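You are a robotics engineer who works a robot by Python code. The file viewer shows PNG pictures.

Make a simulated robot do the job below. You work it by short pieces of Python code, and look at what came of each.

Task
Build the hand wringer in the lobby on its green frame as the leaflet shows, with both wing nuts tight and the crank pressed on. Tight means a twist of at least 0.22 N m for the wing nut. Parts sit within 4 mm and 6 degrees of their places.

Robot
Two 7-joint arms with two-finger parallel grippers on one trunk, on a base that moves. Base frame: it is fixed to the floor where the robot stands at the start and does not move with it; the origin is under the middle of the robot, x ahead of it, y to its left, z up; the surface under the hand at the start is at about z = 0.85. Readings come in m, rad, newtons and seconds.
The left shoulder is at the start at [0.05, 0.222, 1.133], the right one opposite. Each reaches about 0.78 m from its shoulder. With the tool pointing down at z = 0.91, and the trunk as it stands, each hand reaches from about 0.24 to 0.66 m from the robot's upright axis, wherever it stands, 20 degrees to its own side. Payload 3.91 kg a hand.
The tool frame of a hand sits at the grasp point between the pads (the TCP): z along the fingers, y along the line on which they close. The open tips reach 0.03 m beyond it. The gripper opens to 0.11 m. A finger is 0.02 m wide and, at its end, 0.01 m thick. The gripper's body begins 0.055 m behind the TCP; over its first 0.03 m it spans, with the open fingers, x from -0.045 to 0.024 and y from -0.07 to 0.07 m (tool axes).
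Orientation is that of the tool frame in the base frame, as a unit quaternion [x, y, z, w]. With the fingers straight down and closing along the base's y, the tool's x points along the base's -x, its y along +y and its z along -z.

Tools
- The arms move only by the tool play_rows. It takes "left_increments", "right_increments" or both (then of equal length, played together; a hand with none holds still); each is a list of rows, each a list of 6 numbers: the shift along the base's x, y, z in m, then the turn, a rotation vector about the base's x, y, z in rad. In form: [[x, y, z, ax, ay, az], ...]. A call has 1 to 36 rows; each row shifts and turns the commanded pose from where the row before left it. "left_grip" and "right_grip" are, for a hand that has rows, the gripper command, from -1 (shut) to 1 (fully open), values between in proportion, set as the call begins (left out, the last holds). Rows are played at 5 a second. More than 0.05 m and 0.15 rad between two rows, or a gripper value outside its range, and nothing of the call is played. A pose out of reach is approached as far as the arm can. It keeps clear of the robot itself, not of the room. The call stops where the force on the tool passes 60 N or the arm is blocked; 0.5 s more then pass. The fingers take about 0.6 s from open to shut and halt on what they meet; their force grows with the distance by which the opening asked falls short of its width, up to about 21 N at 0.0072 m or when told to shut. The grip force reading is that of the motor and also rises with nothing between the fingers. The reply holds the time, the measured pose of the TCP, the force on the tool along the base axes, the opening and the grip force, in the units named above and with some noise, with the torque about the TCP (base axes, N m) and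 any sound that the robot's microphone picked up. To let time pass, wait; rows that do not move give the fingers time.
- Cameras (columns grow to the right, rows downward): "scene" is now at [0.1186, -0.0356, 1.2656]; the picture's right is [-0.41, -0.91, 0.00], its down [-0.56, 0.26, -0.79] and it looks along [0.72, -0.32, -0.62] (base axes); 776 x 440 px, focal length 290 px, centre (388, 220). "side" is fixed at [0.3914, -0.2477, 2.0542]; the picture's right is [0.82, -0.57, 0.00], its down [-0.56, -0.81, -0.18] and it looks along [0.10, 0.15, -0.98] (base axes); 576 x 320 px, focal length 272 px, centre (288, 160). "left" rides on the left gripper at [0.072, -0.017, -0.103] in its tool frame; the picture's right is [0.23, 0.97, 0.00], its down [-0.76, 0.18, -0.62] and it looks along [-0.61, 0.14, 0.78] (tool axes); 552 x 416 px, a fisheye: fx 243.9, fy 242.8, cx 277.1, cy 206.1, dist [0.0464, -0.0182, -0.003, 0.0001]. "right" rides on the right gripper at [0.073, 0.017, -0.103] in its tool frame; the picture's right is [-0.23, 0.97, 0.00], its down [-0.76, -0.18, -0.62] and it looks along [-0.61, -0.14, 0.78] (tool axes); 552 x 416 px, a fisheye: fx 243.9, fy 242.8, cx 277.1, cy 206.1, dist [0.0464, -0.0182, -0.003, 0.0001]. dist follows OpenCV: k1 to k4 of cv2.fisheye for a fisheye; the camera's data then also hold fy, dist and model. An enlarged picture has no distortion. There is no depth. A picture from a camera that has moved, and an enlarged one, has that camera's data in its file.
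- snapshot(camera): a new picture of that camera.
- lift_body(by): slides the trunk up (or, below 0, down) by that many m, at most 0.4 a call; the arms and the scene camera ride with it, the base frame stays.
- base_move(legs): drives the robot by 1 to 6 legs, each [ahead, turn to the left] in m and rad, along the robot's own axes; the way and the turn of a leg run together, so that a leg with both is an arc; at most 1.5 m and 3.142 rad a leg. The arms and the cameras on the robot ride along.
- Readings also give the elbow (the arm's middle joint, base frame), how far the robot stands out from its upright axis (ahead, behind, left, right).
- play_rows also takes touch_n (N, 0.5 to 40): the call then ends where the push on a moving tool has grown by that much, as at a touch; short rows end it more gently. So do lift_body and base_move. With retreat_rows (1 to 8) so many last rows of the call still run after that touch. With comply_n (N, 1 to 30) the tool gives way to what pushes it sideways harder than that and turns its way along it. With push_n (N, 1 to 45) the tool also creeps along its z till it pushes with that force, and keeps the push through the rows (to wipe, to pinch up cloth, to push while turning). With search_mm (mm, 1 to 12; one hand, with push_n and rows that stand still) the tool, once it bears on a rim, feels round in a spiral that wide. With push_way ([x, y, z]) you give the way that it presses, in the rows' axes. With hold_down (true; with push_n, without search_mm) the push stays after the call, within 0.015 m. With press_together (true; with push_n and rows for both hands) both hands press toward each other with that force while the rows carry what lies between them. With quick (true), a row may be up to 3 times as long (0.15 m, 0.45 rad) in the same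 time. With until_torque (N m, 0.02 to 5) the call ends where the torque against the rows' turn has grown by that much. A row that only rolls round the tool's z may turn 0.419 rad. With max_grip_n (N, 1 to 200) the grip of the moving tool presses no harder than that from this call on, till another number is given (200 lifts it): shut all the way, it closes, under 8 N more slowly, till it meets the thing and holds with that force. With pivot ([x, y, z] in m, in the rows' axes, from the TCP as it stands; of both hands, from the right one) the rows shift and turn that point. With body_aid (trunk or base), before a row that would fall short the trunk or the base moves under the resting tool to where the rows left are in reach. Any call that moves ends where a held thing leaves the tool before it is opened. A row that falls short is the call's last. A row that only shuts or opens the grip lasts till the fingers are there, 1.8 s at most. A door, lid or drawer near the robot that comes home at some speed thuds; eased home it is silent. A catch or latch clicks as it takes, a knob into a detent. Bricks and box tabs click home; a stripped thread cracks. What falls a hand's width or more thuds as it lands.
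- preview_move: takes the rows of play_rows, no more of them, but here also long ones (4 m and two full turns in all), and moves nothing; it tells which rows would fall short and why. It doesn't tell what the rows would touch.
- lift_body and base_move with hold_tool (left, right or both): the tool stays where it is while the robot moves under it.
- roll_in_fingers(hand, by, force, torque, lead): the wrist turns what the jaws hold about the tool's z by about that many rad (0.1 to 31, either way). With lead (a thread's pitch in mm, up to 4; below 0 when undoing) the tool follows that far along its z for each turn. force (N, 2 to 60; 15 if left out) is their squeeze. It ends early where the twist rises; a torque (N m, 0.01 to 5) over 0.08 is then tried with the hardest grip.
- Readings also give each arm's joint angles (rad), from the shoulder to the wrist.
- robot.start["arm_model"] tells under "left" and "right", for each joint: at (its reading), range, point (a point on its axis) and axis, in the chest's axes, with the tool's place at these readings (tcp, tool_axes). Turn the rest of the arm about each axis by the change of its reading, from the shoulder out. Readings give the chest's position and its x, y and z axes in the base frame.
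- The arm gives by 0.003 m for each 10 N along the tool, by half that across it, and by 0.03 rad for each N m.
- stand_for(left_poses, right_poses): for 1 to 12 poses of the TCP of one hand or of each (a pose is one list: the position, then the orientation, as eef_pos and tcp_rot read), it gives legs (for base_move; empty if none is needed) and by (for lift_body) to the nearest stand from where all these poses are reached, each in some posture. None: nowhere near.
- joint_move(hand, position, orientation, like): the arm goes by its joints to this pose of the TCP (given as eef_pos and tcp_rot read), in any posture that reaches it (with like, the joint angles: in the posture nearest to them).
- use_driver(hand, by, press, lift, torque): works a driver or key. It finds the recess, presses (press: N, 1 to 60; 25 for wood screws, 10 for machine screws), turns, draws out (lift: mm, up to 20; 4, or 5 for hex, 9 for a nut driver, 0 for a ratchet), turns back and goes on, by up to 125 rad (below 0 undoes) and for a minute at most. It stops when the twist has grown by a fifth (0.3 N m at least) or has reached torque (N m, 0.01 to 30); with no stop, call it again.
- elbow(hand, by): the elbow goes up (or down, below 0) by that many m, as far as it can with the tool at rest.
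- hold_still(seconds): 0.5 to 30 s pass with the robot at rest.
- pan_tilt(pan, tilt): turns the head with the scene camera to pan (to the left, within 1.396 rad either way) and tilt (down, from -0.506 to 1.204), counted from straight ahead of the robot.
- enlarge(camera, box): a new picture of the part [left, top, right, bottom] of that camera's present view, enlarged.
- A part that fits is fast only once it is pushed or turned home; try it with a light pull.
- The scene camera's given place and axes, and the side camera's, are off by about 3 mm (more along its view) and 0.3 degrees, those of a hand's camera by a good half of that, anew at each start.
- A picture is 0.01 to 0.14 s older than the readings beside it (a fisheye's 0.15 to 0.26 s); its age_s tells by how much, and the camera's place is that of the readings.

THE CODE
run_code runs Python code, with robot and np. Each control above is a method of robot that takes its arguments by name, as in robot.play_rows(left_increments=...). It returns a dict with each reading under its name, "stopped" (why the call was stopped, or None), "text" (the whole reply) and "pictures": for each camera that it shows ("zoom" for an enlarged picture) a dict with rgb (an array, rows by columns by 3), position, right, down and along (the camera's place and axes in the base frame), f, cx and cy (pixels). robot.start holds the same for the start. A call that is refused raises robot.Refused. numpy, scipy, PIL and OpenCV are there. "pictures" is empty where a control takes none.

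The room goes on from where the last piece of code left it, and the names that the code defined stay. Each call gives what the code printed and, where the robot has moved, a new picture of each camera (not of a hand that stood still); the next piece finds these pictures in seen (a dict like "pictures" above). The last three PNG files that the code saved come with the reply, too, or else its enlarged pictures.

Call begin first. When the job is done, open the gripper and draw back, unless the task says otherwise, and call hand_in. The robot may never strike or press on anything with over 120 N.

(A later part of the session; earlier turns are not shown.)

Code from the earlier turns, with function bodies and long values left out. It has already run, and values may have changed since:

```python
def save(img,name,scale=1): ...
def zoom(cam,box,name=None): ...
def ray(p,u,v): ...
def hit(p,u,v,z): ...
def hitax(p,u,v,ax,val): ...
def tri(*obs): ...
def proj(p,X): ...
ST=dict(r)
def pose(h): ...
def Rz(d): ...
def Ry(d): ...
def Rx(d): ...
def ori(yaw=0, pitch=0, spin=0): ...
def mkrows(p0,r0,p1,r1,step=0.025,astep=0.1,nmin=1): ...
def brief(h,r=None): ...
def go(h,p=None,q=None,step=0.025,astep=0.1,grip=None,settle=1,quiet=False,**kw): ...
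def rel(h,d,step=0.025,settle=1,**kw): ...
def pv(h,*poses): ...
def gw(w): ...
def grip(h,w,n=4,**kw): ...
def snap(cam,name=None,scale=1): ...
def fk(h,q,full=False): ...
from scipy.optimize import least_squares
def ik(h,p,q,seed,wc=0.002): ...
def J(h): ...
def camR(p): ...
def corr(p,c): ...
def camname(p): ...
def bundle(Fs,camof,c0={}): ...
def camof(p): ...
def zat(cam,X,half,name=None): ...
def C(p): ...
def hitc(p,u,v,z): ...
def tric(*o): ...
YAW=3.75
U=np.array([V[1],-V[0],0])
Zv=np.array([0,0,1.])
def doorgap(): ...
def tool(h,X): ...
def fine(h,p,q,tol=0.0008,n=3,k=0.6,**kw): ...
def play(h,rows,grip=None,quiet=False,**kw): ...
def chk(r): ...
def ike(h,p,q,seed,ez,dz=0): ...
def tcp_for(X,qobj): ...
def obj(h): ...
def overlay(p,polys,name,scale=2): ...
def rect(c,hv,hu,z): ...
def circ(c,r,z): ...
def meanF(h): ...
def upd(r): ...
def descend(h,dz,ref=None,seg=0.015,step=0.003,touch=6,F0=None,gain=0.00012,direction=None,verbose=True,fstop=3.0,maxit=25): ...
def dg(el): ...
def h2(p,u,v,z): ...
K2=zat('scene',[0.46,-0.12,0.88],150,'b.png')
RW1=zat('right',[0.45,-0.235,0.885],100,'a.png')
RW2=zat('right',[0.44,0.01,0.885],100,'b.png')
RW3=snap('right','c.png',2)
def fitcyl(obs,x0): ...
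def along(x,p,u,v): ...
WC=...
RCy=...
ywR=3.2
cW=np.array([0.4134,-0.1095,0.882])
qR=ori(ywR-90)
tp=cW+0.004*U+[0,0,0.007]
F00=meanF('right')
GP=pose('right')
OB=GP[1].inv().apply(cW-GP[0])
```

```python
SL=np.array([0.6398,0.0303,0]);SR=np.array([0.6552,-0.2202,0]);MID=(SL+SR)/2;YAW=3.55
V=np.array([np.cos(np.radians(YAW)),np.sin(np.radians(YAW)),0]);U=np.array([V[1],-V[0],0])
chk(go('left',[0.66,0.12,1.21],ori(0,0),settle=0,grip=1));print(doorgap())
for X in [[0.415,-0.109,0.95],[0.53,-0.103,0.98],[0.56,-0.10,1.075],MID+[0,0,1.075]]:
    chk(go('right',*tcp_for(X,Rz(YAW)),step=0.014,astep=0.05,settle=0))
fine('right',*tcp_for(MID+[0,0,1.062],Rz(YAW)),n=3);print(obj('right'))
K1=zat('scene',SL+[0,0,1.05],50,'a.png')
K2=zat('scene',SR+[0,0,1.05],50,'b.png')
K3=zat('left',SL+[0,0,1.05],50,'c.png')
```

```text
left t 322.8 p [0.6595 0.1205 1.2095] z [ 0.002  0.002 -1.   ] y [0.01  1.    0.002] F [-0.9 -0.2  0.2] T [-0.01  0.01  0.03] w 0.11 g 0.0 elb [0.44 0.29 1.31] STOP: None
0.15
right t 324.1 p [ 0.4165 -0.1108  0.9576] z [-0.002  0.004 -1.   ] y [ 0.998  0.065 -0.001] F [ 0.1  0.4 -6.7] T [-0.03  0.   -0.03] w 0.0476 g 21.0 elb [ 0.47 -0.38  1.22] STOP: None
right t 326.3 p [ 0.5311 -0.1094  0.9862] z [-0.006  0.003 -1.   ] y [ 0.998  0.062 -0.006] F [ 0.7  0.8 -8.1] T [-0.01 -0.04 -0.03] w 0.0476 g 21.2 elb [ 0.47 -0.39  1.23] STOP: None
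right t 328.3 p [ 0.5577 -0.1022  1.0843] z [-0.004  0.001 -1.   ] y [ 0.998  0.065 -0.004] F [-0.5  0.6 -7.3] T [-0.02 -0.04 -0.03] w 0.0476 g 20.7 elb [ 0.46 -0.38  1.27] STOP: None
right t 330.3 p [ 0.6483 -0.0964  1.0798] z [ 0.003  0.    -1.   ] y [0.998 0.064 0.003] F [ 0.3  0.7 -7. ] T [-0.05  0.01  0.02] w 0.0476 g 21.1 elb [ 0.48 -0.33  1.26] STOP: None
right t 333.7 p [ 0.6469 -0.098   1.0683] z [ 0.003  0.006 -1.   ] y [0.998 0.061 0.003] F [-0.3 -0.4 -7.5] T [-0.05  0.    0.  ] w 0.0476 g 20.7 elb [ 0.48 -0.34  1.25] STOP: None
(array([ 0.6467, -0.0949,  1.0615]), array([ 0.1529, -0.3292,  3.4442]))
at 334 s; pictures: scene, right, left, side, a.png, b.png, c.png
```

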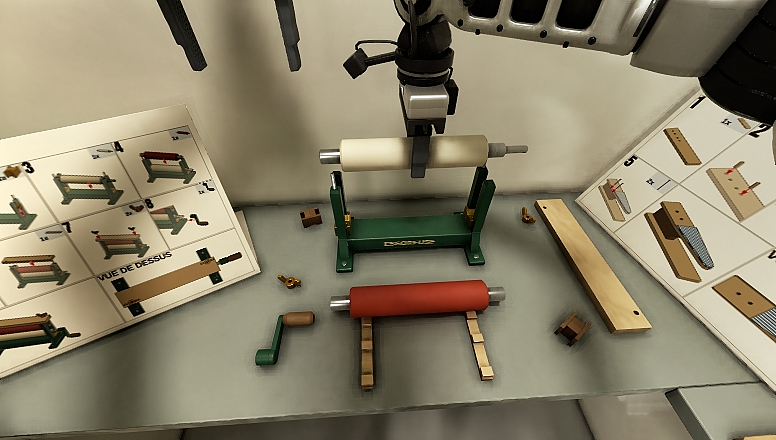

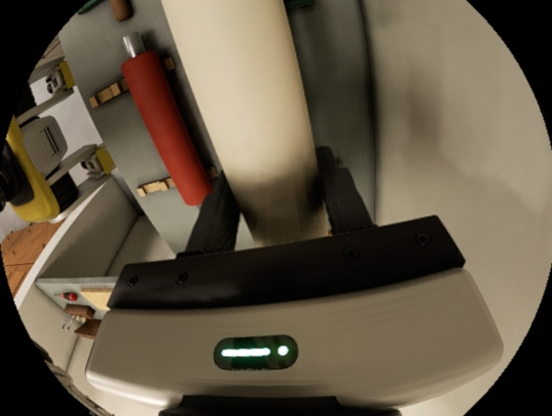

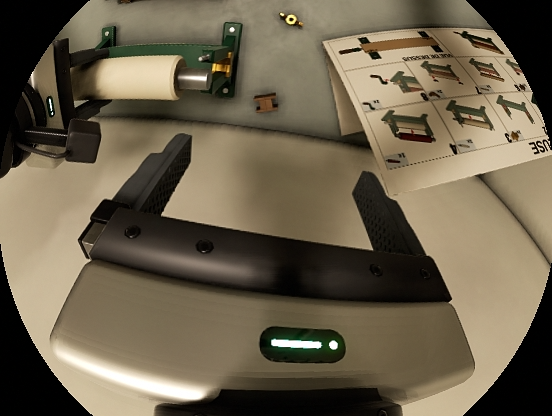

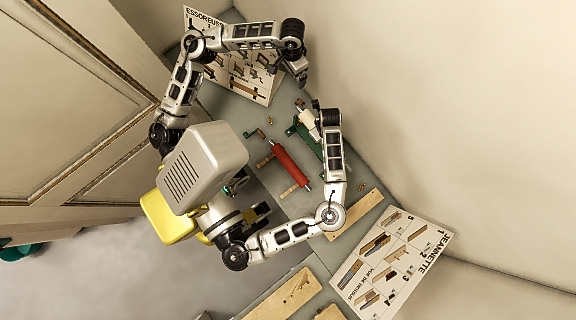

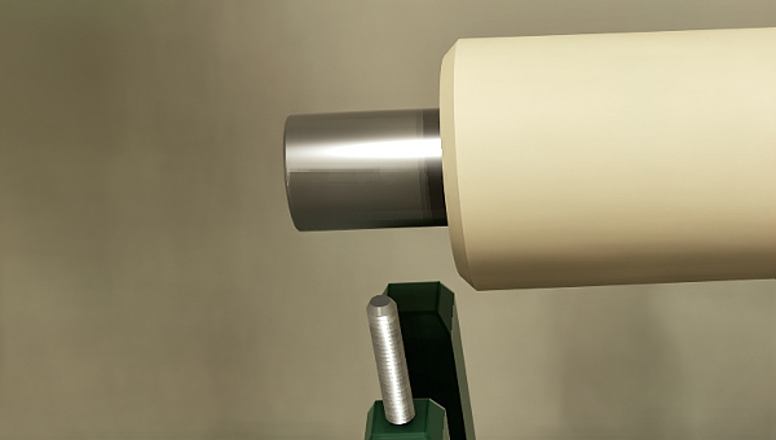

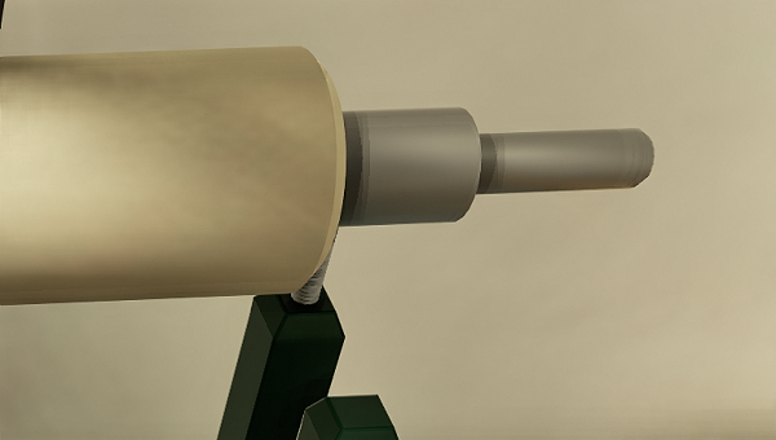

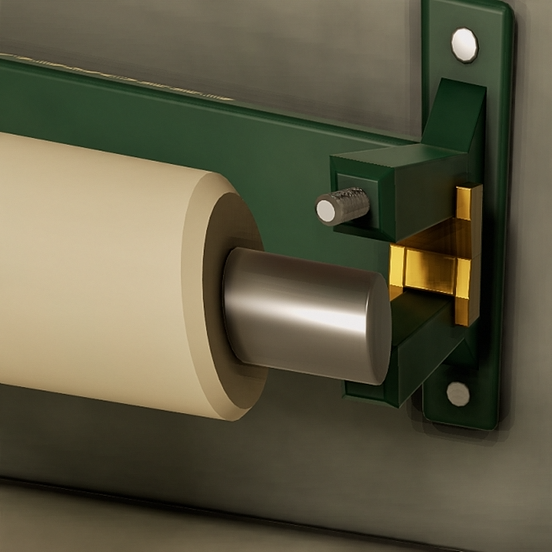

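```python
chk(go('right',*tcp_for(MID+[0,0,1.028],Rz(YAW)),step=0.005,touch_n=3,settle=3))
fine('right',*tcp_for(MID+[0,0,1.028],Rz(YAW)),n=2,touch_n=3);print(obj('right'))
def circv(c,r,n=32): return np.array([np.array(c)+r*np.cos(t)*V+r*np.sin(t)*Zv for t in np.linspace(0,2*np.pi,n,endpoint=False)])
def rollerpolys(o):
    return [(circv(o+s*U,r),'cyan') for s,r in [(-0.139,.011),(-0.109,.021),(0.109,.021),(0.139,.011)]]
postp=[(rect(S+k*0.02*V,.008,.008,1.009),'red') for S in(SL,SR) for k in(-1,1)]
o=obj('right')[0]
K3=zat('left',SL+[0,0,1.02],40);overlay(K3,rollerpolys(o)+postp,'c.png')
K1=zat('scene',SL+[0,0,1.02],40);overlay(K1,rollerpolys(o)+postp,'a.png',1)
K2=zat('scene',SR+[0,0,1.02],40);overlay(K2,rollerpolys(o)+postp,'b.png',1)
```

```text
right t 335.9 p [ 0.6486 -0.0973  1.0363] z [-0.006  0.003 -1.   ] y [ 0.998  0.066 -0.006] F [ 0.2  0.4 -7.3] T [-0.02 -0.02  0.01] w 0.0476 g 20.9 elb [ 0.48 -0.34  1.24] STOP: None
right t 337.9 p [ 0.6483 -0.0979  1.034 ] z [-0.006  0.003 -1.   ] y [ 0.998  0.066 -0.006] F [-0.2  0.6 -6.8] T [-0.01  0.    0.01] w 0.0476 g 21.2 elb [ 0.48 -0.33  1.24] STOP: None
(array([ 0.6481, -0.0948,  1.0272]), array([0.0061, 0.1613, 3.7697]))
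at 338 s; pictures: scene, right, side, c.png, a.png, b.png
```

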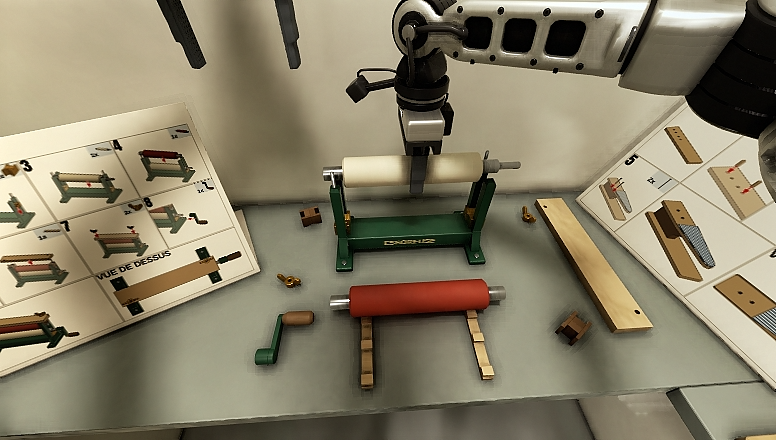

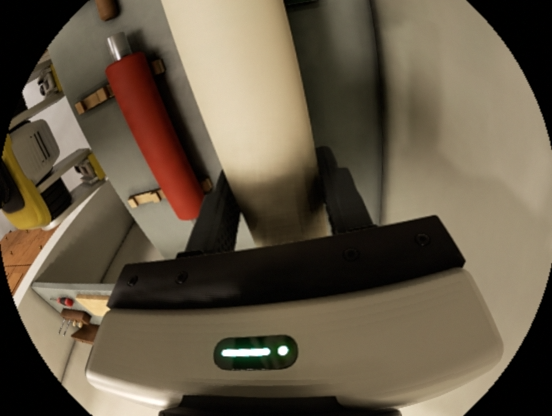

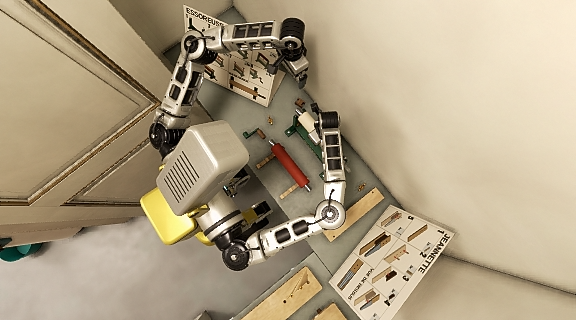

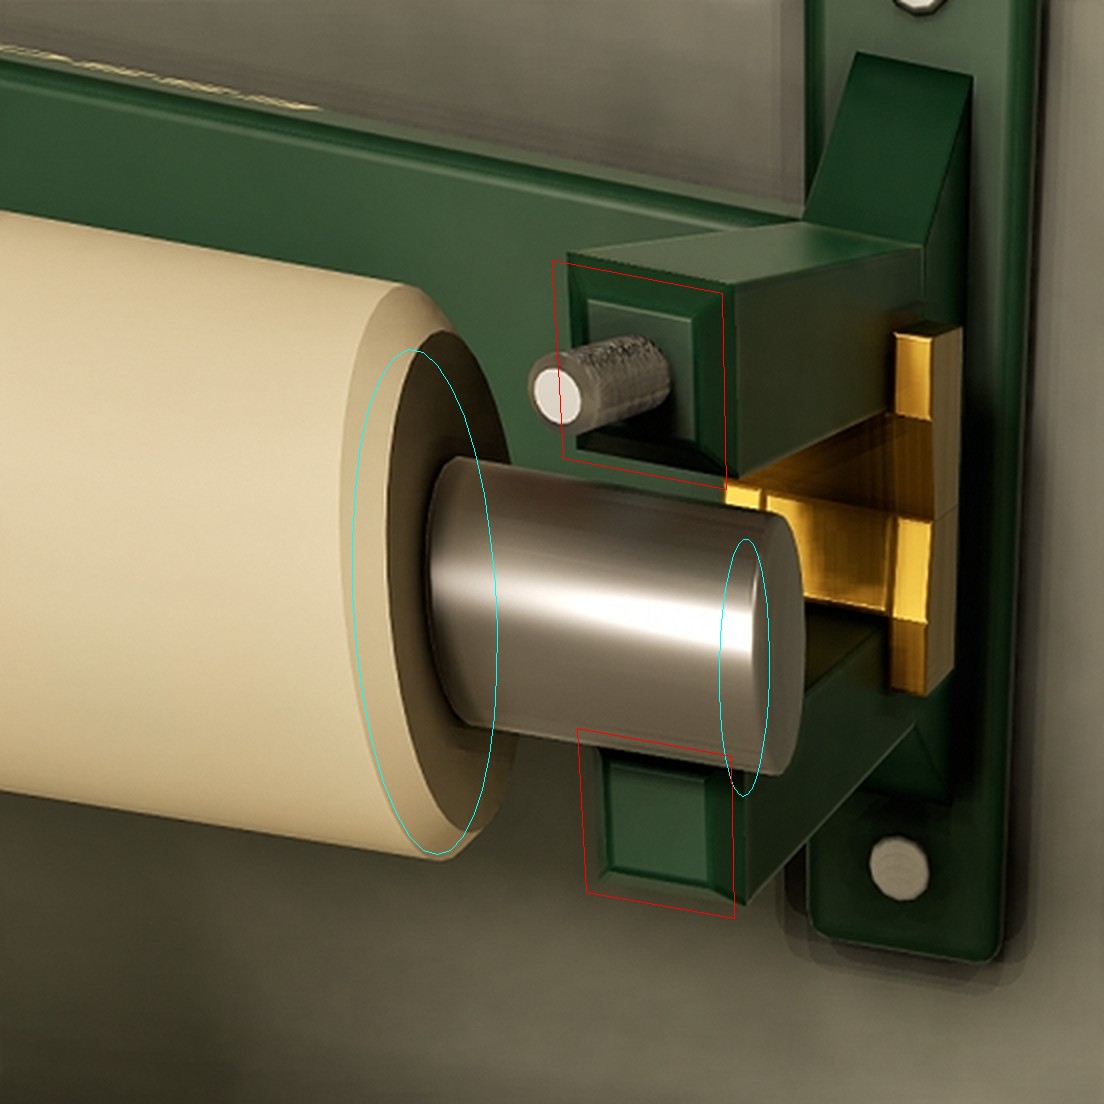

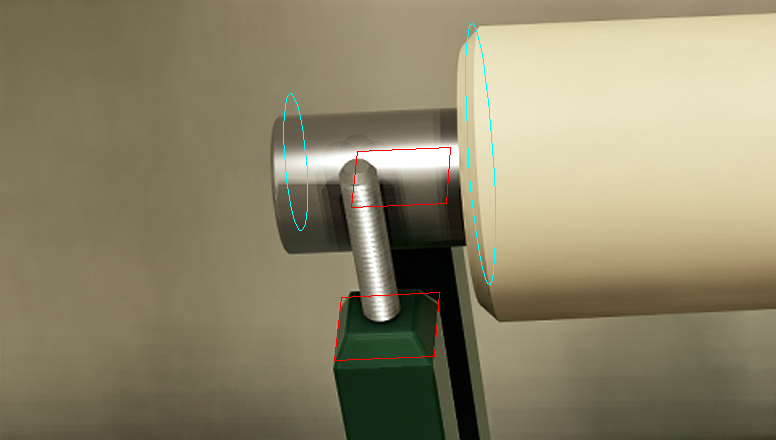

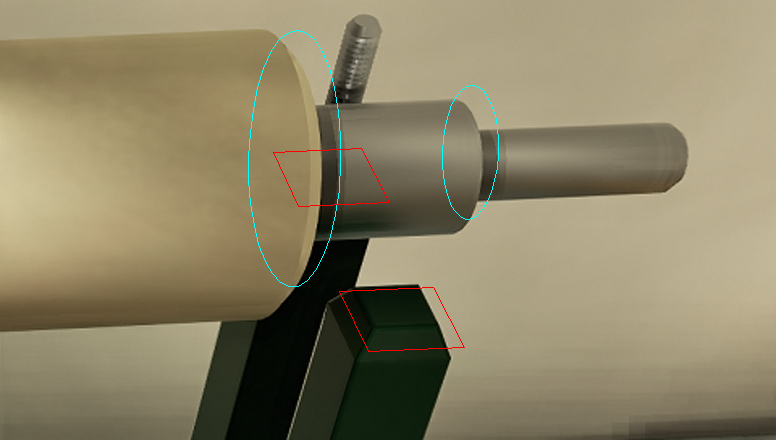

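```python
ref=pose('right')[0]+0.001*U
play('right',[[0]*6]*4,quiet=True);FW=meanF('right');print(FW)
descend('right',0.11,seg=0.01,F0=FW,ref=ref,touch=6);print(obj('right'));brief('right')
K1=zat('scene',SL+[0,0,0.94],40,'a.png')
K2=zat('scene',SR+[0,0,0.94],40,'b.png')
```

```text
[ 0.22  0.05 -6.97]
  p [ 0.6488 -0.0988  1.0241] dF [-0.  -0.3  0. ] w 0.0476  []
  p [ 0.6485 -0.0976  1.0145] dF [-1.2 -0.5  0.3] w 0.0476  []
  p [ 0.6484 -0.098   1.003 ] dF [-0.3 -0.2 -0.5] w 0.0476  []
  p [ 0.6482 -0.0989  0.9943] dF [-1.2 -0.2  0.6] w 0.0476  []
  p [ 0.6485 -0.098   0.9849] dF [-1.4  0.3  0. ] w 0.0476  []
  p [ 0.649  -0.099   0.9738] dF [-1.3 -0.4  0.8] w 0.0476  []
  p [ 0.6491 -0.0995  0.9631] dF [-1.5 -0.7  0.2] w 0.0476  []
  p [ 0.648  -0.099   0.9539] dF [-2.1 -0.2  1.4] w 0.0476  []
  p [ 0.6491 -0.0993  0.9506] dF [-3.8 -0.4 -1.5] w 0.0476 stop []
  p [ 0.6479 -0.099   0.9433] dF [-1.1 -0.7  1.6] w 0.0476  []
  p [ 0.6477 -0.1001  0.941 ] dF [-0.5  0.1  0.8] w 0.0476 stop []
  p [ 0.6492 -0.0983  0.939 ] dF [-1.4 -0.8  2.2] w 0.0476 stop []
  p [ 0.648  -0.0986  0.94  ] dF [-1.  -1.4  1.7] w 0.0476 stop []
(array([ 0.6478, -0.0955,  0.9332]), array([0.1673, 0.1565, 3.5241]))
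right t 361.1 p [ 0.648  -0.0986  0.94  ] z [-0.006  0.005 -1.   ] y [ 0.998  0.062 -0.005] F [-0.6 -0.8 -6.1] T [0.21 0.01 0.  ] w 0.0476 g 20.9 elb [ 0.49 -0.33  1.19] STOP: None
at 361 s; pictures: scene, right, side, a.png, b.png
```

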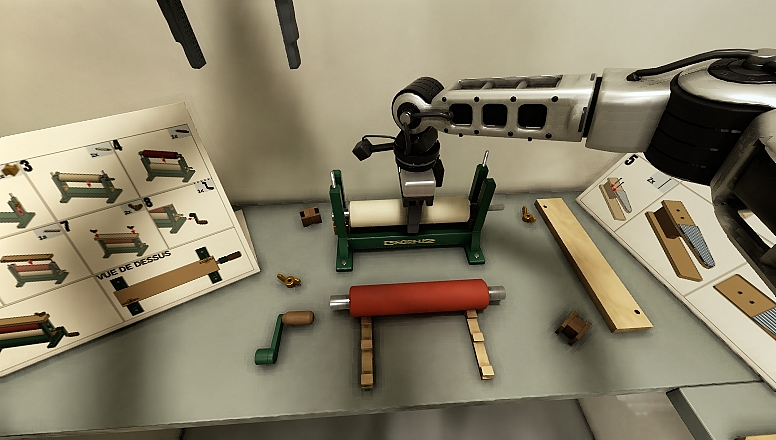

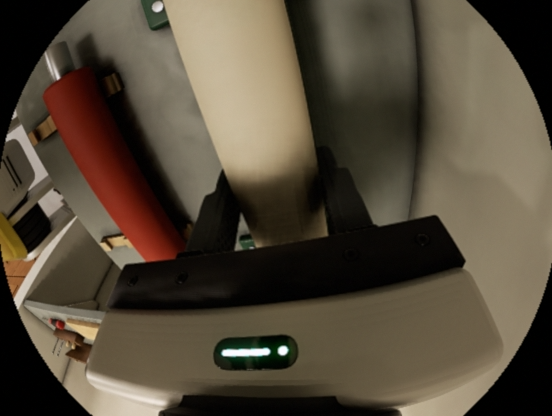

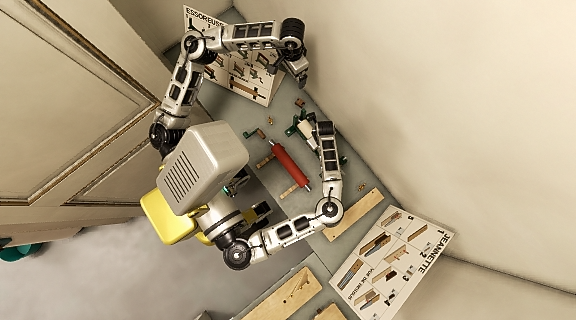

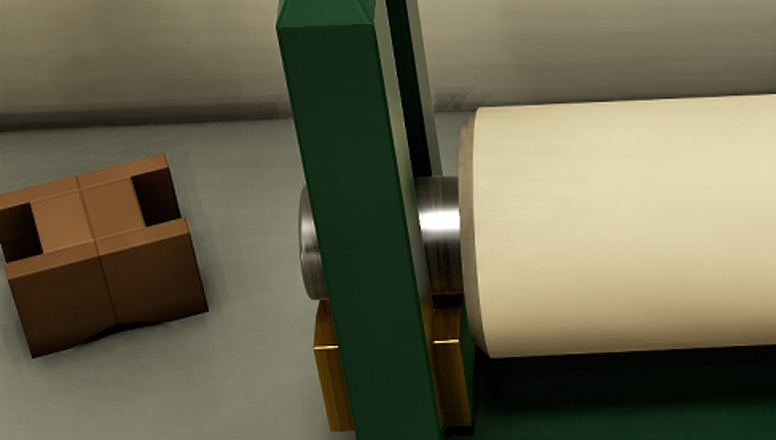

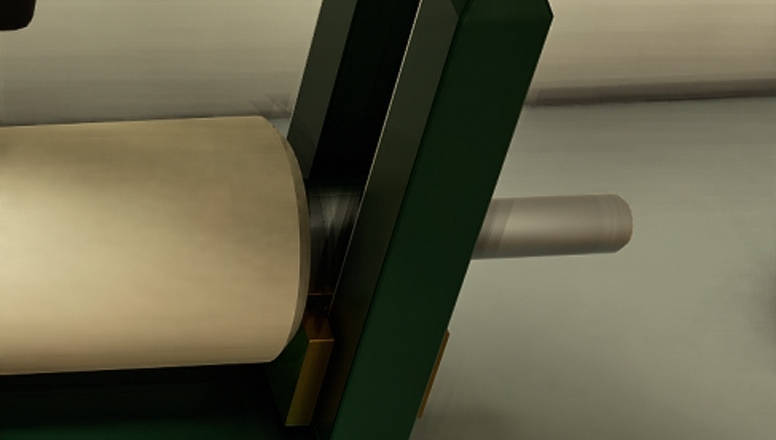

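```python
rel('right',[0,0,-0.002],step=0.001,settle=3);print(meanF('right'))
grip('right',0.07,n=4)
chk(rel('right',[0,0,0.07],step=0.015,settle=0))
K1=zat('scene',MID+[0,0,0.93],110,'a.png')
K3=zat('left',SL+[0,0,0.95],40,'b.png')
cR=np.array([0.4998,-0.1042,0.882]);ywR=3.15
qR=ori(ywR-90);tp=cR+[0,0,0.010]
chk(go('right',tp+[0,0,0.11],qR,settle=0))
chk(go('right',tp+[0,0,0.06],qR,settle=2))
fine('right',tp+[0,0,0.06],qR,n=2)
```

```text
right t 362.2 p [ 0.6478 -0.0986  0.9398] z [-0.004  0.004 -1.   ] y [ 0.998  0.062 -0.004] F [ 1.2 -1.  -0.7] T [0.29 0.   0.01] w 0.0476 g 21.0 elb [ 0.49 -0.33  1.19] STOP: None
[ 1.56 -0.73 -0.71]
right t 364.2 p [ 0.6476 -0.0986  0.9397] z [-0.006  0.005 -1.   ] y [ 0.998  0.062 -0.005] F [-0.9 -0.1 -0.3] T [0.03 0.03 0.04] w 0.0695 g 0.0 elb [ 0.49 -0.33  1.19] STOP: None
right t 366.2 p [ 0.6484 -0.097   1.0063] z [-0.006  0.005 -1.   ] y [ 0.998  0.062 -0.005] F [-0.7 -0.7  0.3] T [0.02 0.01 0.  ] w 0.0695 g 0.1 elb [ 0.49 -0.33  1.22] STOP: None
right t 367.9 p [ 0.498  -0.1061  1.0054] z [ 0.004 -0.001 -1.   ] y [0.999 0.052 0.004] F [ 0.3  0.  -0.4] T [ 0.    0.01 -0.01] w 0.0695 g 0.1 elb [ 0.47 -0.39  1.24] STOP: None
right t 369.1 p [ 0.5005 -0.1051  0.9494] z [ 0.001 -0.001 -1.   ] y [0.999 0.054 0.001] F [ 1.3  0.1 -0.4] T [ 0.02 -0.01  0.  ] w 0.0695 g 0.1 elb [ 0.47 -0.38  1.21] STOP: None
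right t 370.8 p [ 0.4992 -0.1034  0.9511] z [ 0.001 -0.001 -1.   ] y [0.999 0.054 0.001] F [ 1.  -0.1  0.1] T [-0.04  0.02  0.  ] w 0.0695 g 0.0 elb [ 0.47 -0.38  1.21] STOP: None
at 371 s; pictures: scene, right, side, a.png, b.png
```

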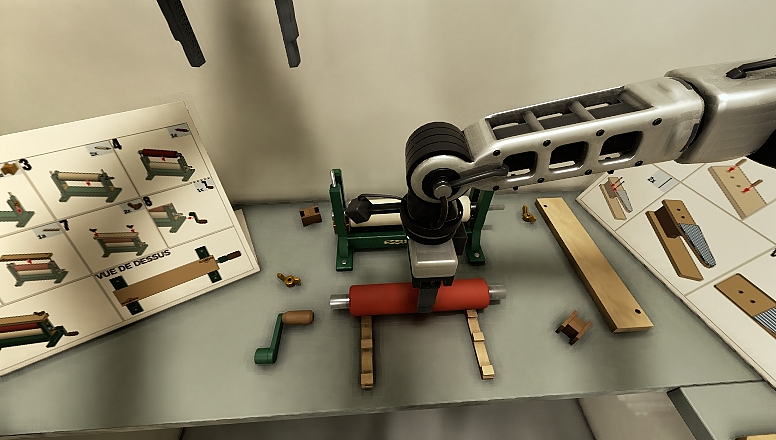

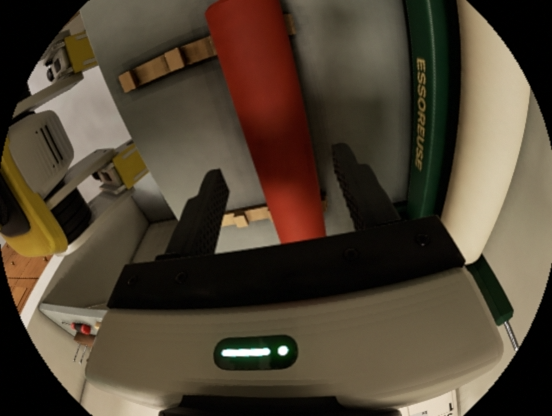

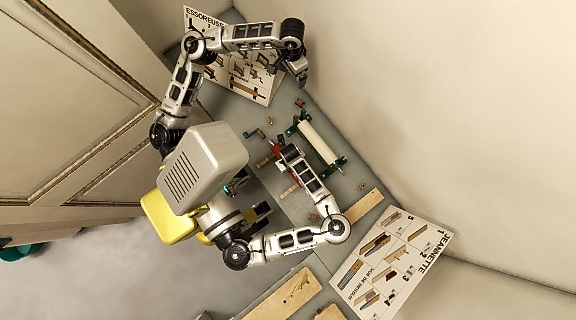

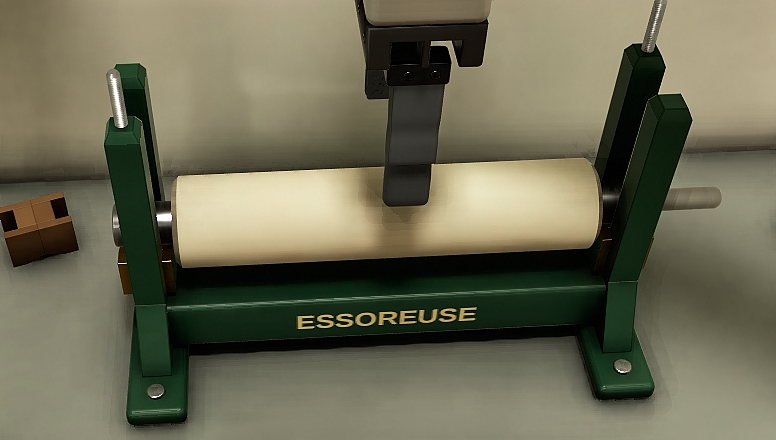

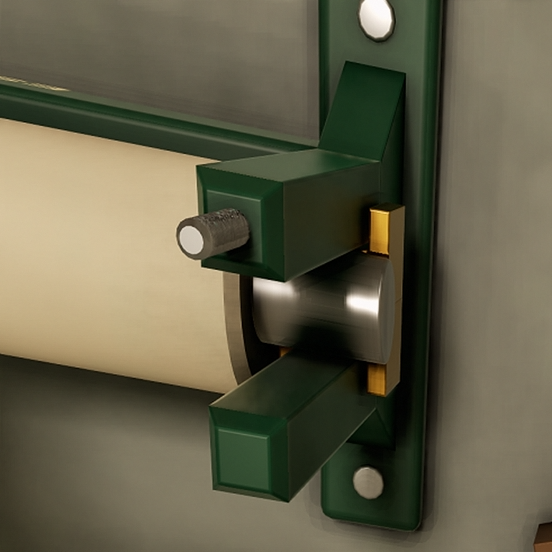

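```python
tp=cR+[0,0,0.007]
chk(go('right',tp,qR,step=0.008,touch_n=5,settle=2))
fine('right',tp,qR,n=2,touch_n=5)
grip('right',0,n=6);print(meanF('right'))
GP=pose('right');OB=GP[1].inv().apply(cR-GP[0]);OB[1]=0; OQ=GP[1].inv()*Rz(ywR)
chk(rel('right',[0,0,0.012],step=0.003,settle=3));print(meanF('right'))
upd(robot.hold_still(seconds=2));brief('right')
assert abs(ST['right_gripper_width']-0.0476)<0.002 and abs(ST['right_wrist_torque'][0])<0.09
for X in [[0.51,-0.104,0.97],[0.55,-0.10,1.075],MID+[0,0,1.075]]:
    chk(go('right',*tcp_for(X,Rz(YAW)),step=0.014,astep=0.05,settle=0))
fine('right',*tcp_for(MID+[0,0,1.062],Rz(YAW)),n=2)
chk(go('right',*tcp_for(MID+[0,0,1.029],Rz(YAW)),step=0.005,touch_n=3,settle=3))
fine('right',*tcp_for(MID+[0,0,1.029],Rz(YAW)),n=2,touch_n=3);print(obj('right'))
o=obj('right')[0]
K3=zat('left',SL+[0,0,1.02],40);overlay(K3,rollerpolys(o)+postp,'c.png',1)
K1=zat('scene',SL+[0,0,1.02],40);overlay(K1,rollerpolys(o)+postp,'a.png',1)
K2=zat('scene',SR+[0,0,1.02],40);overlay(K2,rollerpolys(o)+postp,'b.png',1)
```

```text
right t 373.8 p [ 0.5009 -0.1034  0.888 ] z [ 0.001  0.001 -1.   ] y [0.998 0.061 0.001] F [ 0.9 -0.6  0.1] T [-0.04  0.    0.01] w 0.0695 g 0.1 elb [ 0.48 -0.37  1.18] STOP: None
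right t 375.8 p [ 0.5004 -0.104   0.8889] z [-0.007 -0.002 -1.   ] y [ 0.999  0.051 -0.007] F [-0.1 -0.1  0.6] T [-0.01  0.01  0.01] w 0.0695 g 0.0 elb [ 0.48 -0.37  1.18] STOP: None
right t 377.4 p [ 0.4993 -0.1054  0.8886] z [-0.001 -0.001 -1.   ] y [ 0.999  0.051 -0.001] F [ 2.7 -1.3  0.1] T [-0.05 -0.13  0.03] w 0.0476 g 21.0 elb [ 0.48 -0.38  1.18] STOP: None
[ 1.88 -0.22  0.05]
right t 378.9 p [ 0.4992 -0.1046  0.9011] z [-0.004 -0.002 -1.   ] y [ 0.999  0.051 -0.004] F [ 0.1 -0.1 -5.9] T [-0.02  0.01 -0.01] w 0.0476 g 20.5 elb [ 0.48 -0.37  1.18] STOP: None
[-0.16 -0.19 -6.9 ]
right t 380.9 p [ 0.4992 -0.1045  0.9009] z [-0.004 -0.002 -1.   ] y [ 0.999  0.051 -0.004] F [ 1.   0.  -7.5] T [ 0.02  0.   -0.03] w 0.0476 g 21.1 elb [ 0.48 -0.37  1.18] STOP: None
right t 382.6 p [ 0.5098 -0.1033  0.9776] z [-0.006 -0.    -1.   ] y [ 0.998  0.061 -0.006] F [ 0.5 -0.6 -6.3] T [-0.01  0.    0.02] w 0.0476 g 20.4 elb [ 0.47 -0.38  1.22] STOP: None
right t 384.7 p [ 0.551  -0.1013  1.0809] z [ 0.003 -0.003 -1.   ] y [0.998 0.061 0.003] F [ 0.4 -0.4 -7.3] T [0.   0.01 0.03] w 0.0476 g 21.0 elb [ 0.47 -0.38  1.27] STOP: None
right t 386.9 p [ 0.6452 -0.0966  1.0803] z [-0.001 -0.004 -1.   ] y [ 0.999  0.051 -0.002] F [ 0.2  0.6 -7.5] T [-0.01 -0.03 -0.02] w 0.0476 g 21.0 elb [ 0.48 -0.33  1.26] STOP: None
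right t 388.7 p [ 0.6483 -0.0958  1.0705] z [-0.001 -0.001 -1.   ] y [ 0.998  0.061 -0.001] F [-0.7 -0.4 -7.1] T [-0.04  0.   -0.01] w 0.0476 g 21.6 elb [ 0.48 -0.33  1.25] STOP: None
right t 390.9 p [ 0.6497 -0.0971  1.0359] z [-0.001 -0.001 -1.   ] y [ 0.998  0.061 -0.001] F [ 0.2  0.9 -7.1] T [ 0.02  0.03 -0.04] w 0.0476 g 20.5 elb [ 0.48 -0.33  1.24] STOP: None
right t 392.9 p [ 0.6473 -0.0972  1.0349] z [-0.004 -0.004 -1.   ] y [ 0.999  0.051 -0.004] F [ 0.2 -0.1 -6.7] T [-0.01 -0.02 -0.02] w 0.0476 g 20.7 elb [ 0.48 -0.33  1.24] STOP: None
(array([ 0.6472, -0.096 ,  1.0283]), array([-0.1572,  0.1667,  3.1498]))
at 393 s; pictures: scene, right, side, c.png, a.png, b.png
```

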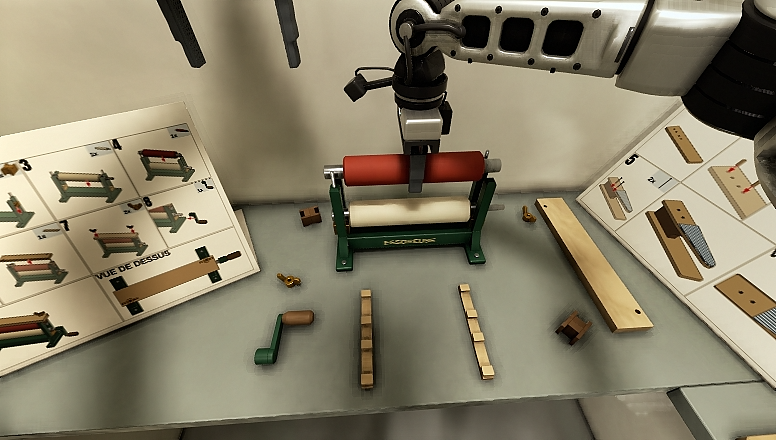

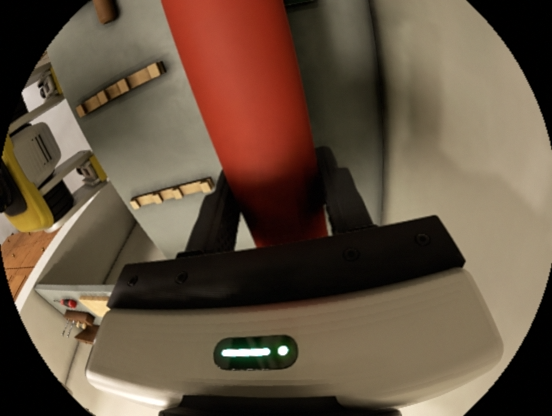

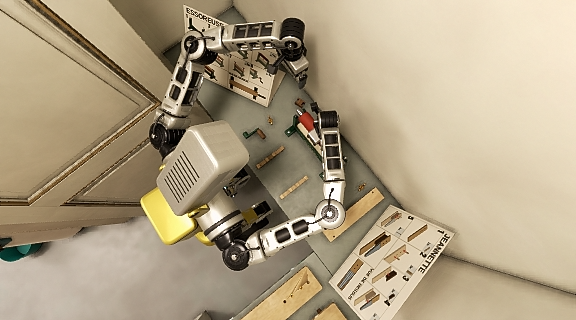

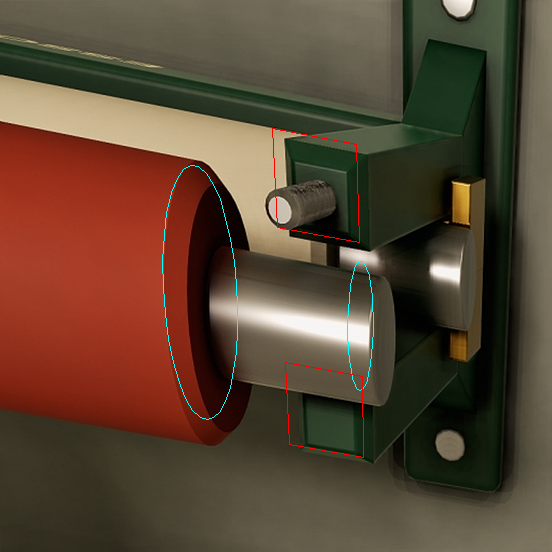

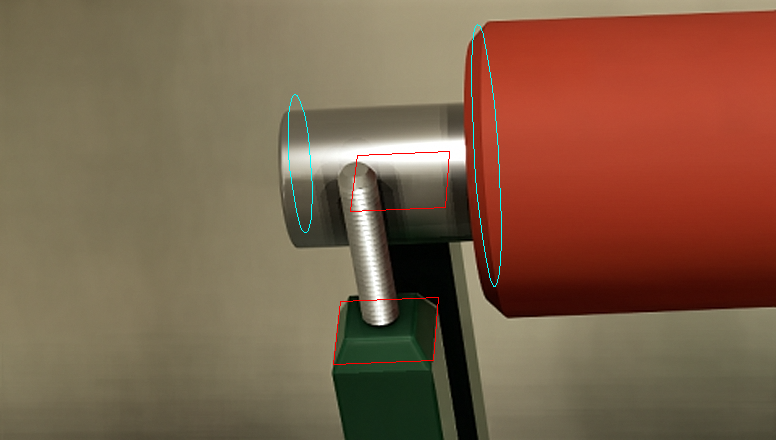

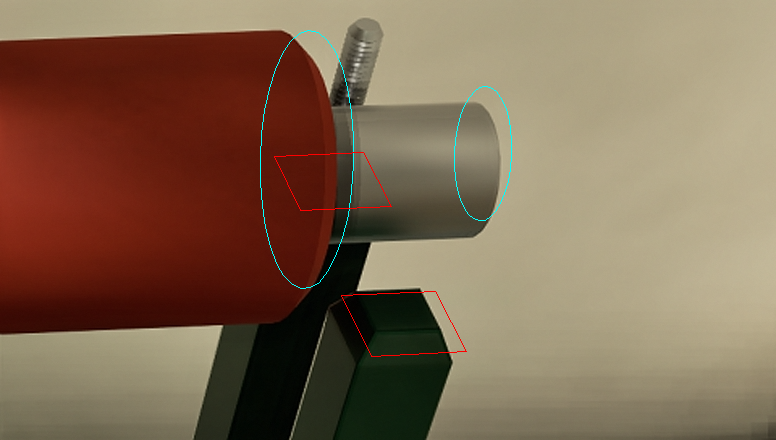

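```python
play('right',[[0,0,0,0,0,0.005]]+[[0]*6]*4,quiet=True);FW=meanF('right');print(FW,obj('right'))
descend('right',0.06,seg=0.01,F0=FW,ref=pose('right')[0],touch=7);print(obj('right'));brief('right')
K1=zat('scene',MID+[0,0,0.96],110,'a.png')
```

```text
[-0.02 -0.14 -6.89] (array([ 0.6468, -0.0949,  1.0283]), array([-0.0723,  0.2463,  3.719 ]))
  p [ 0.6465 -0.0968  1.0252] dF [-0.2 -0.   0.2] w 0.0476  []
  p [ 0.6482 -0.0955  1.0149] dF [-0.3  0.1  0.3] w 0.0476  []
  p [ 0.6481 -0.0979  1.0051] dF [0.  0.2 0. ] w 0.0476  []
  p [ 0.6477 -0.0974  0.9962] dF [2.1 1.  0.9] w 0.0476  []
  p [ 0.6471 -0.0958  0.9888] dF [2.5 0.5 5.1] w 0.0476  []
  p [ 0.6472 -0.0958  0.9888] dF [-0.6  0.2  1.8] w 0.0476 stop []
(array([ 0.6471, -0.0946,  0.9822]), array([0.0056, 0.1624, 3.5571]))
right t 404.5 p [ 0.6472 -0.0958  0.9888] z [-0.004 -0.002 -1.   ] y [ 0.998  0.058 -0.004] F [ 0.2  0.  -4.7] T [-0.01  0.03  0.01] w 0.0476 g 20.9 elb [ 0.49 -0.33  1.21] STOP: None
at 405 s; pictures: scene, right, side, a.png
```

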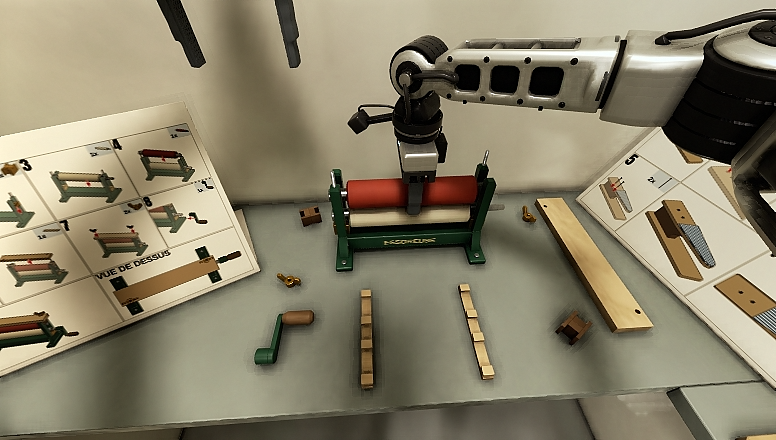

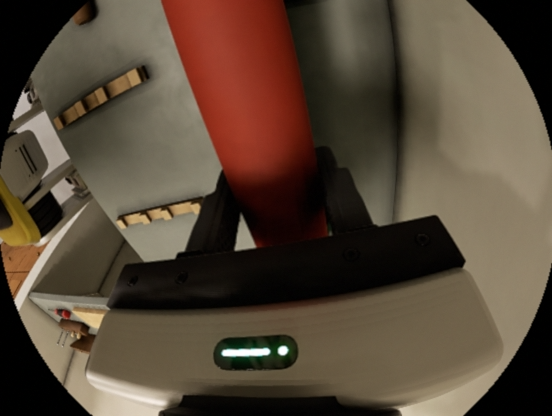

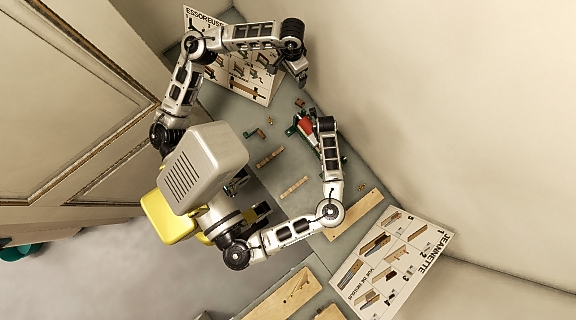

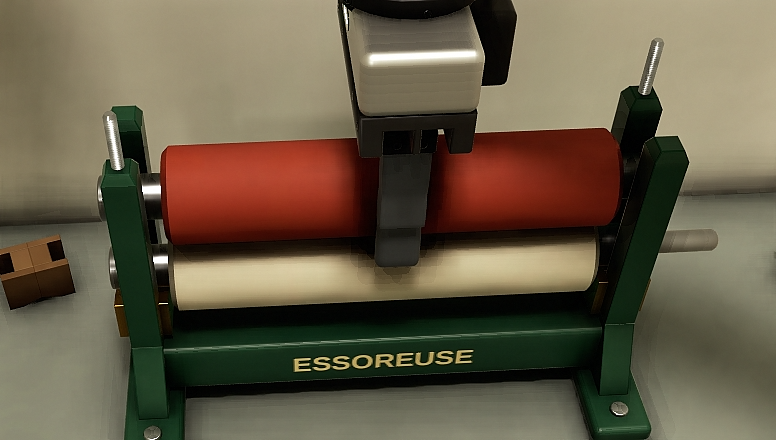

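```python
rel('right',[0,0,-0.0015],step=0.001,settle=2)
grip('right',0.07,n=4)
chk(rel('right',[0,0,0.10],step=0.02,settle=0))
chk(go('right',[0.50,-0.22,1.09],ori(-70),settle=0,grip=gw(0.052)))
chk(go('right',[0.50,-0.37,0.99],ori(-55),settle=4))
D1=zat('right',[0.459,-0.338,0.87],45,'a.png')
chk(go('right',[0.459,-0.338,0.935],ori(-55),settle=4))
D2=zat('right',[0.459,-0.338,0.87],55,'b.png')
K1=zat('scene',MID+[0,0,0.96],110,'c.png')
```

```text
right t 405.4 p [ 0.6471 -0.0958  0.9888] z [ 0.    -0.003 -1.   ] y [ 0.998  0.058 -0.   ] F [ 0.3 -2.9 -2.2] T [-0.02 -0.04  0.01] w 0.0476 g 20.7 elb [ 0.49 -0.33  1.21] STOP: None
right t 407.0 p [ 0.6472 -0.0958  0.9888] z [-0.004 -0.002 -1.   ] y [ 0.998  0.058 -0.004] F [ 0.4 -0.3 -0.5] T [0.01 0.02 0.  ] w 0.0696 g 0.1 elb [ 0.49 -0.33  1.21] STOP: None
right t 409.0 p [ 0.6476 -0.0947  1.0848] z [-0.004 -0.002 -1.   ] y [ 0.998  0.058 -0.004] F [-0.5 -0.3  0.4] T [-0.02  0.   -0.04] w 0.0696 g 0.0 elb [ 0.48 -0.33  1.26] STOP: None
right t 411.2 p [ 0.5    -0.2201  1.0909] z [ 0.002  0.003 -1.   ] y [0.938 0.345 0.003] F [ 0.9 -0.5 -0.2] T [-0.01 -0.04  0.01] w 0.0517 g 0.0 elb [ 0.39 -0.49  1.25] STOP: None
right t 413.7 p [ 0.4989 -0.3723  0.9896] z [ 0.003  0.001 -1.   ] y [0.82  0.572 0.003] F [-0.4  0.1  1.2] T [ 0.03  0.02 -0.02] w 0.0517 g 0.1 elb [ 0.28 -0.56  1.19] STOP: None
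right t 415.4 p [ 0.4596 -0.3373  0.9346] z [ 0.003  0.001 -1.   ] y [0.82  0.572 0.003] F [1.  0.9 0.2] T [ 0.01  0.04 -0.02] w 0.0517 g 0.0 elb [ 0.29 -0.56  1.18] STOP: None
at 415 s; pictures: scene, right, side, a.png, b.png, c.png
```

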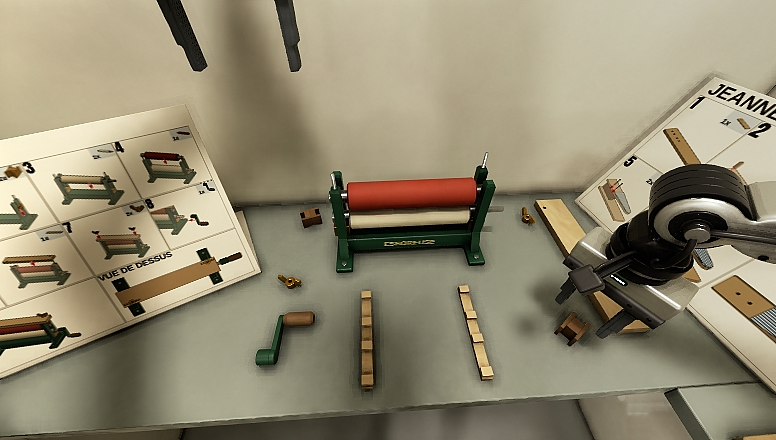

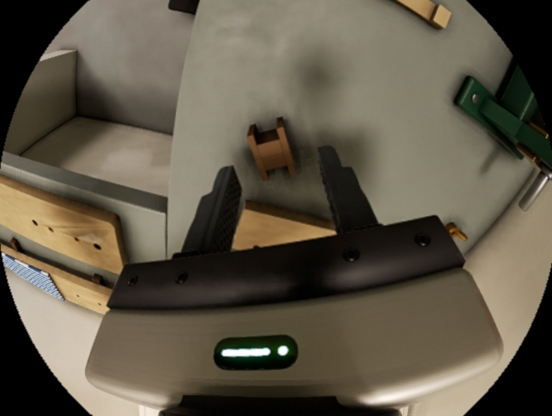

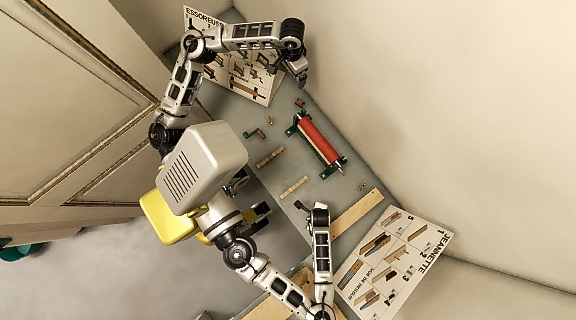

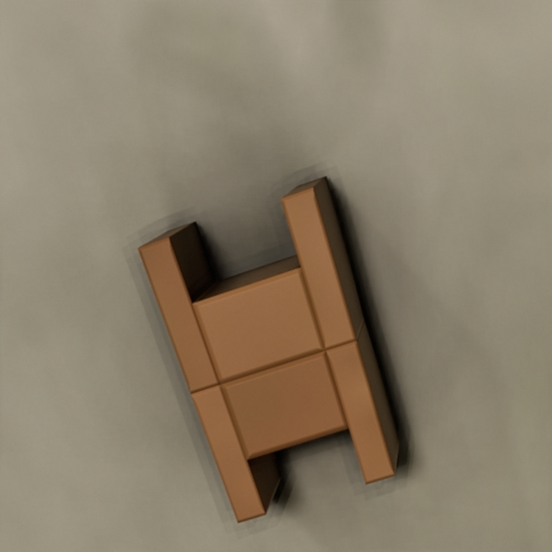

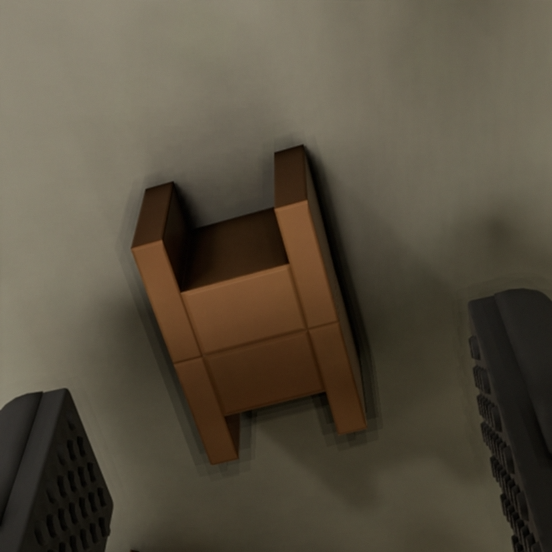

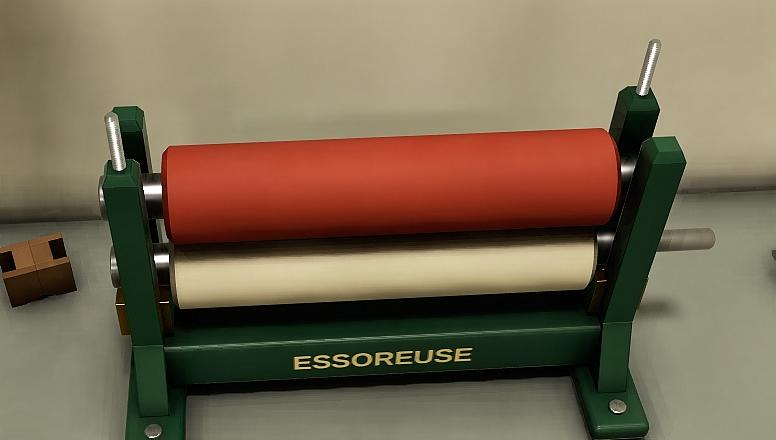

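```python
cs=[]
for a_,b_ in [((139,249),(133,249)),((313,189),(306,202)),((395,476),(366,431)),((238,521),(212,463))]:
    X,e=tric((D1,*a_),(D2,*b_));cs.append(X);print(X,e)
print(hitc(D2,146,189,.85),hitc(D2,303,145,.85))
for z in(.876,.878,.88):
    for D,uv in ((D1,[(139,249),(313,189),(395,476),(238,521)]),(D2,[(133,249),(306,202),(366,431),(212,463)])):
        cs=np.array([hitc(D,u,v,z) for u,v in uv]);a=cs[3]-cs[0]+cs[2]-cs[1]
        print(z,cs[0],cs.mean(0),np.linalg.norm(a)/2,np.linalg.norm(cs[1]-cs[0]),np.degrees(np.arctan2(a[1],a[0])))
```

```text
[ 0.4359 -0.336   0.8754] [0.0002, 0.0002]
[ 0.4572 -0.3198  0.8755] [0.0, 0.0]
[ 0.4811 -0.351   0.8761] [0.0001, 0.0001]
[ 0.4596 -0.3672  0.8749] [0.0002, 0.0002]
[ 0.4357 -0.3359  0.85  ] [ 0.4572 -0.3196  0.85  ]
0.876 [ 0.4359 -0.336   0.876 ] [ 0.4584 -0.3434  0.876 ] 0.03917968183243131 0.026813961753993122 -52.62180863531302
0.876 [ 0.436  -0.3356  0.876 ] [ 0.4584 -0.3432  0.876 ] 0.03917726880130816 0.026476986762524787 -52.651140761239375
0.878 [ 0.4362 -0.3356  0.878 ] [ 0.4585 -0.343   0.878 ] 0.03881746868201699 0.026566068736292175 -52.621808635313
0.878 [ 0.436  -0.3347  0.878 ] [ 0.4581 -0.3422  0.878 ] 0.038697551449819304 0.026152781672334834 -52.65114076123948
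0.88 [ 0.4365 -0.3353  0.88  ] [ 0.4586 -0.3426  0.88  ] 0.038455255531602624 0.02631817571859127 -52.62180863531308
0.88 [ 0.4359 -0.3339  0.88  ] [ 0.4578 -0.3413  0.88  ] 0.03821783409833049 0.02582857658214488 -52.65114076123938
at 415 s; pictures: none, as the robot has not moved
```

```python
c0=np.array([0.4584,-0.3433,0.85]);yw=-52.6
tp=c0+[0,0,0.0255-0.018+0.03];q=ori(yw)
fine('right',tp+[0,0,0.03],q,n=2)
chk(go('right',tp,q,step=0.008,touch_n=5,settle=2))
fine('right',tp,q,n=2,touch_n=5)
grip('right',0,n=6)
GP=pose('right');OB=GP[1].inv().apply(c0-GP[0]);print(OB);OB[1]=0; OQ=GP[1].inv()*Rz(yw)
chk(rel('right',[0,0,0.012],step=0.004,settle=3));print(meanF('right'))
K1=zat('right',pose('right')[0]-[0,0,0.02],70,'a.png')
upd(robot.hold_still(seconds=4));brief('right');print(meanF('right'))
K2=zat('right',pose('right')[0]-[0,0,0.02],70,'b.png')
```

```text
right t 417.2 p [ 0.4609 -0.3429  0.9175] z [ 0.001  0.002 -1.   ] y [0.794 0.608 0.002] F [ 0.2 -0.7  0.3] T [ 0.   -0.03 -0.01] w 0.0517 g 0.2 elb [ 0.28 -0.56  1.18] STOP: None
right t 419.0 p [ 0.4549 -0.3419  0.8872] z [ 0.001  0.002 -1.   ] y [0.794 0.608 0.002] F [-0.2 -0.3  0.4] T [-0.02  0.02  0.  ] w 0.0517 g 0.1 elb [ 0.29 -0.56  1.17] STOP: None
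right t 421.0 p [ 0.4585 -0.3441  0.8879] z [ 0.002 -0.01  -1.   ] y [ 0.794  0.608 -0.005] F [ 0.3 -0.2 -0.4] T [0.03 0.01 0.05] w 0.0517 g 0.0 elb [ 0.29 -0.56  1.17] STOP: None
right t 422.6 p [ 0.4585 -0.3441  0.8878] z [ 0.001 -0.007 -1.   ] y [ 0.794  0.608 -0.004] F [-0.1  0.1 -0.1] T [ 0.02 -0.01  0.  ] w 0.0268 g 20.9 elb [ 0.29 -0.56  1.17] STOP: None
[0.0009 0.0005 0.0378]
right t 423.9 p [ 0.4575 -0.3436  0.8999] z [ 0.001 -0.007 -1.   ] y [ 0.794  0.608 -0.004] F [-1.3 -0.2 -0.2] T [-0.02  0.01  0.  ] w 0.0268 g 21.2 elb [ 0.29 -0.56  1.17] STOP: None
[ 0.25 -0.06 -0.07]
right t 427.9 p [ 0.4575 -0.3436  0.8998] z [ 0.001 -0.007 -1.   ] y [ 0.794  0.608 -0.004] F [-0.5  0.1 -1.1] T [-0.01  0.   -0.03] w 0.0268 g 21.3 elb [ 0.29 -0.56  1.17] STOP: None
[ 0.06  0.06 -0.26]
at 428 s; pictures: scene, right, side, a.png, b.png
```

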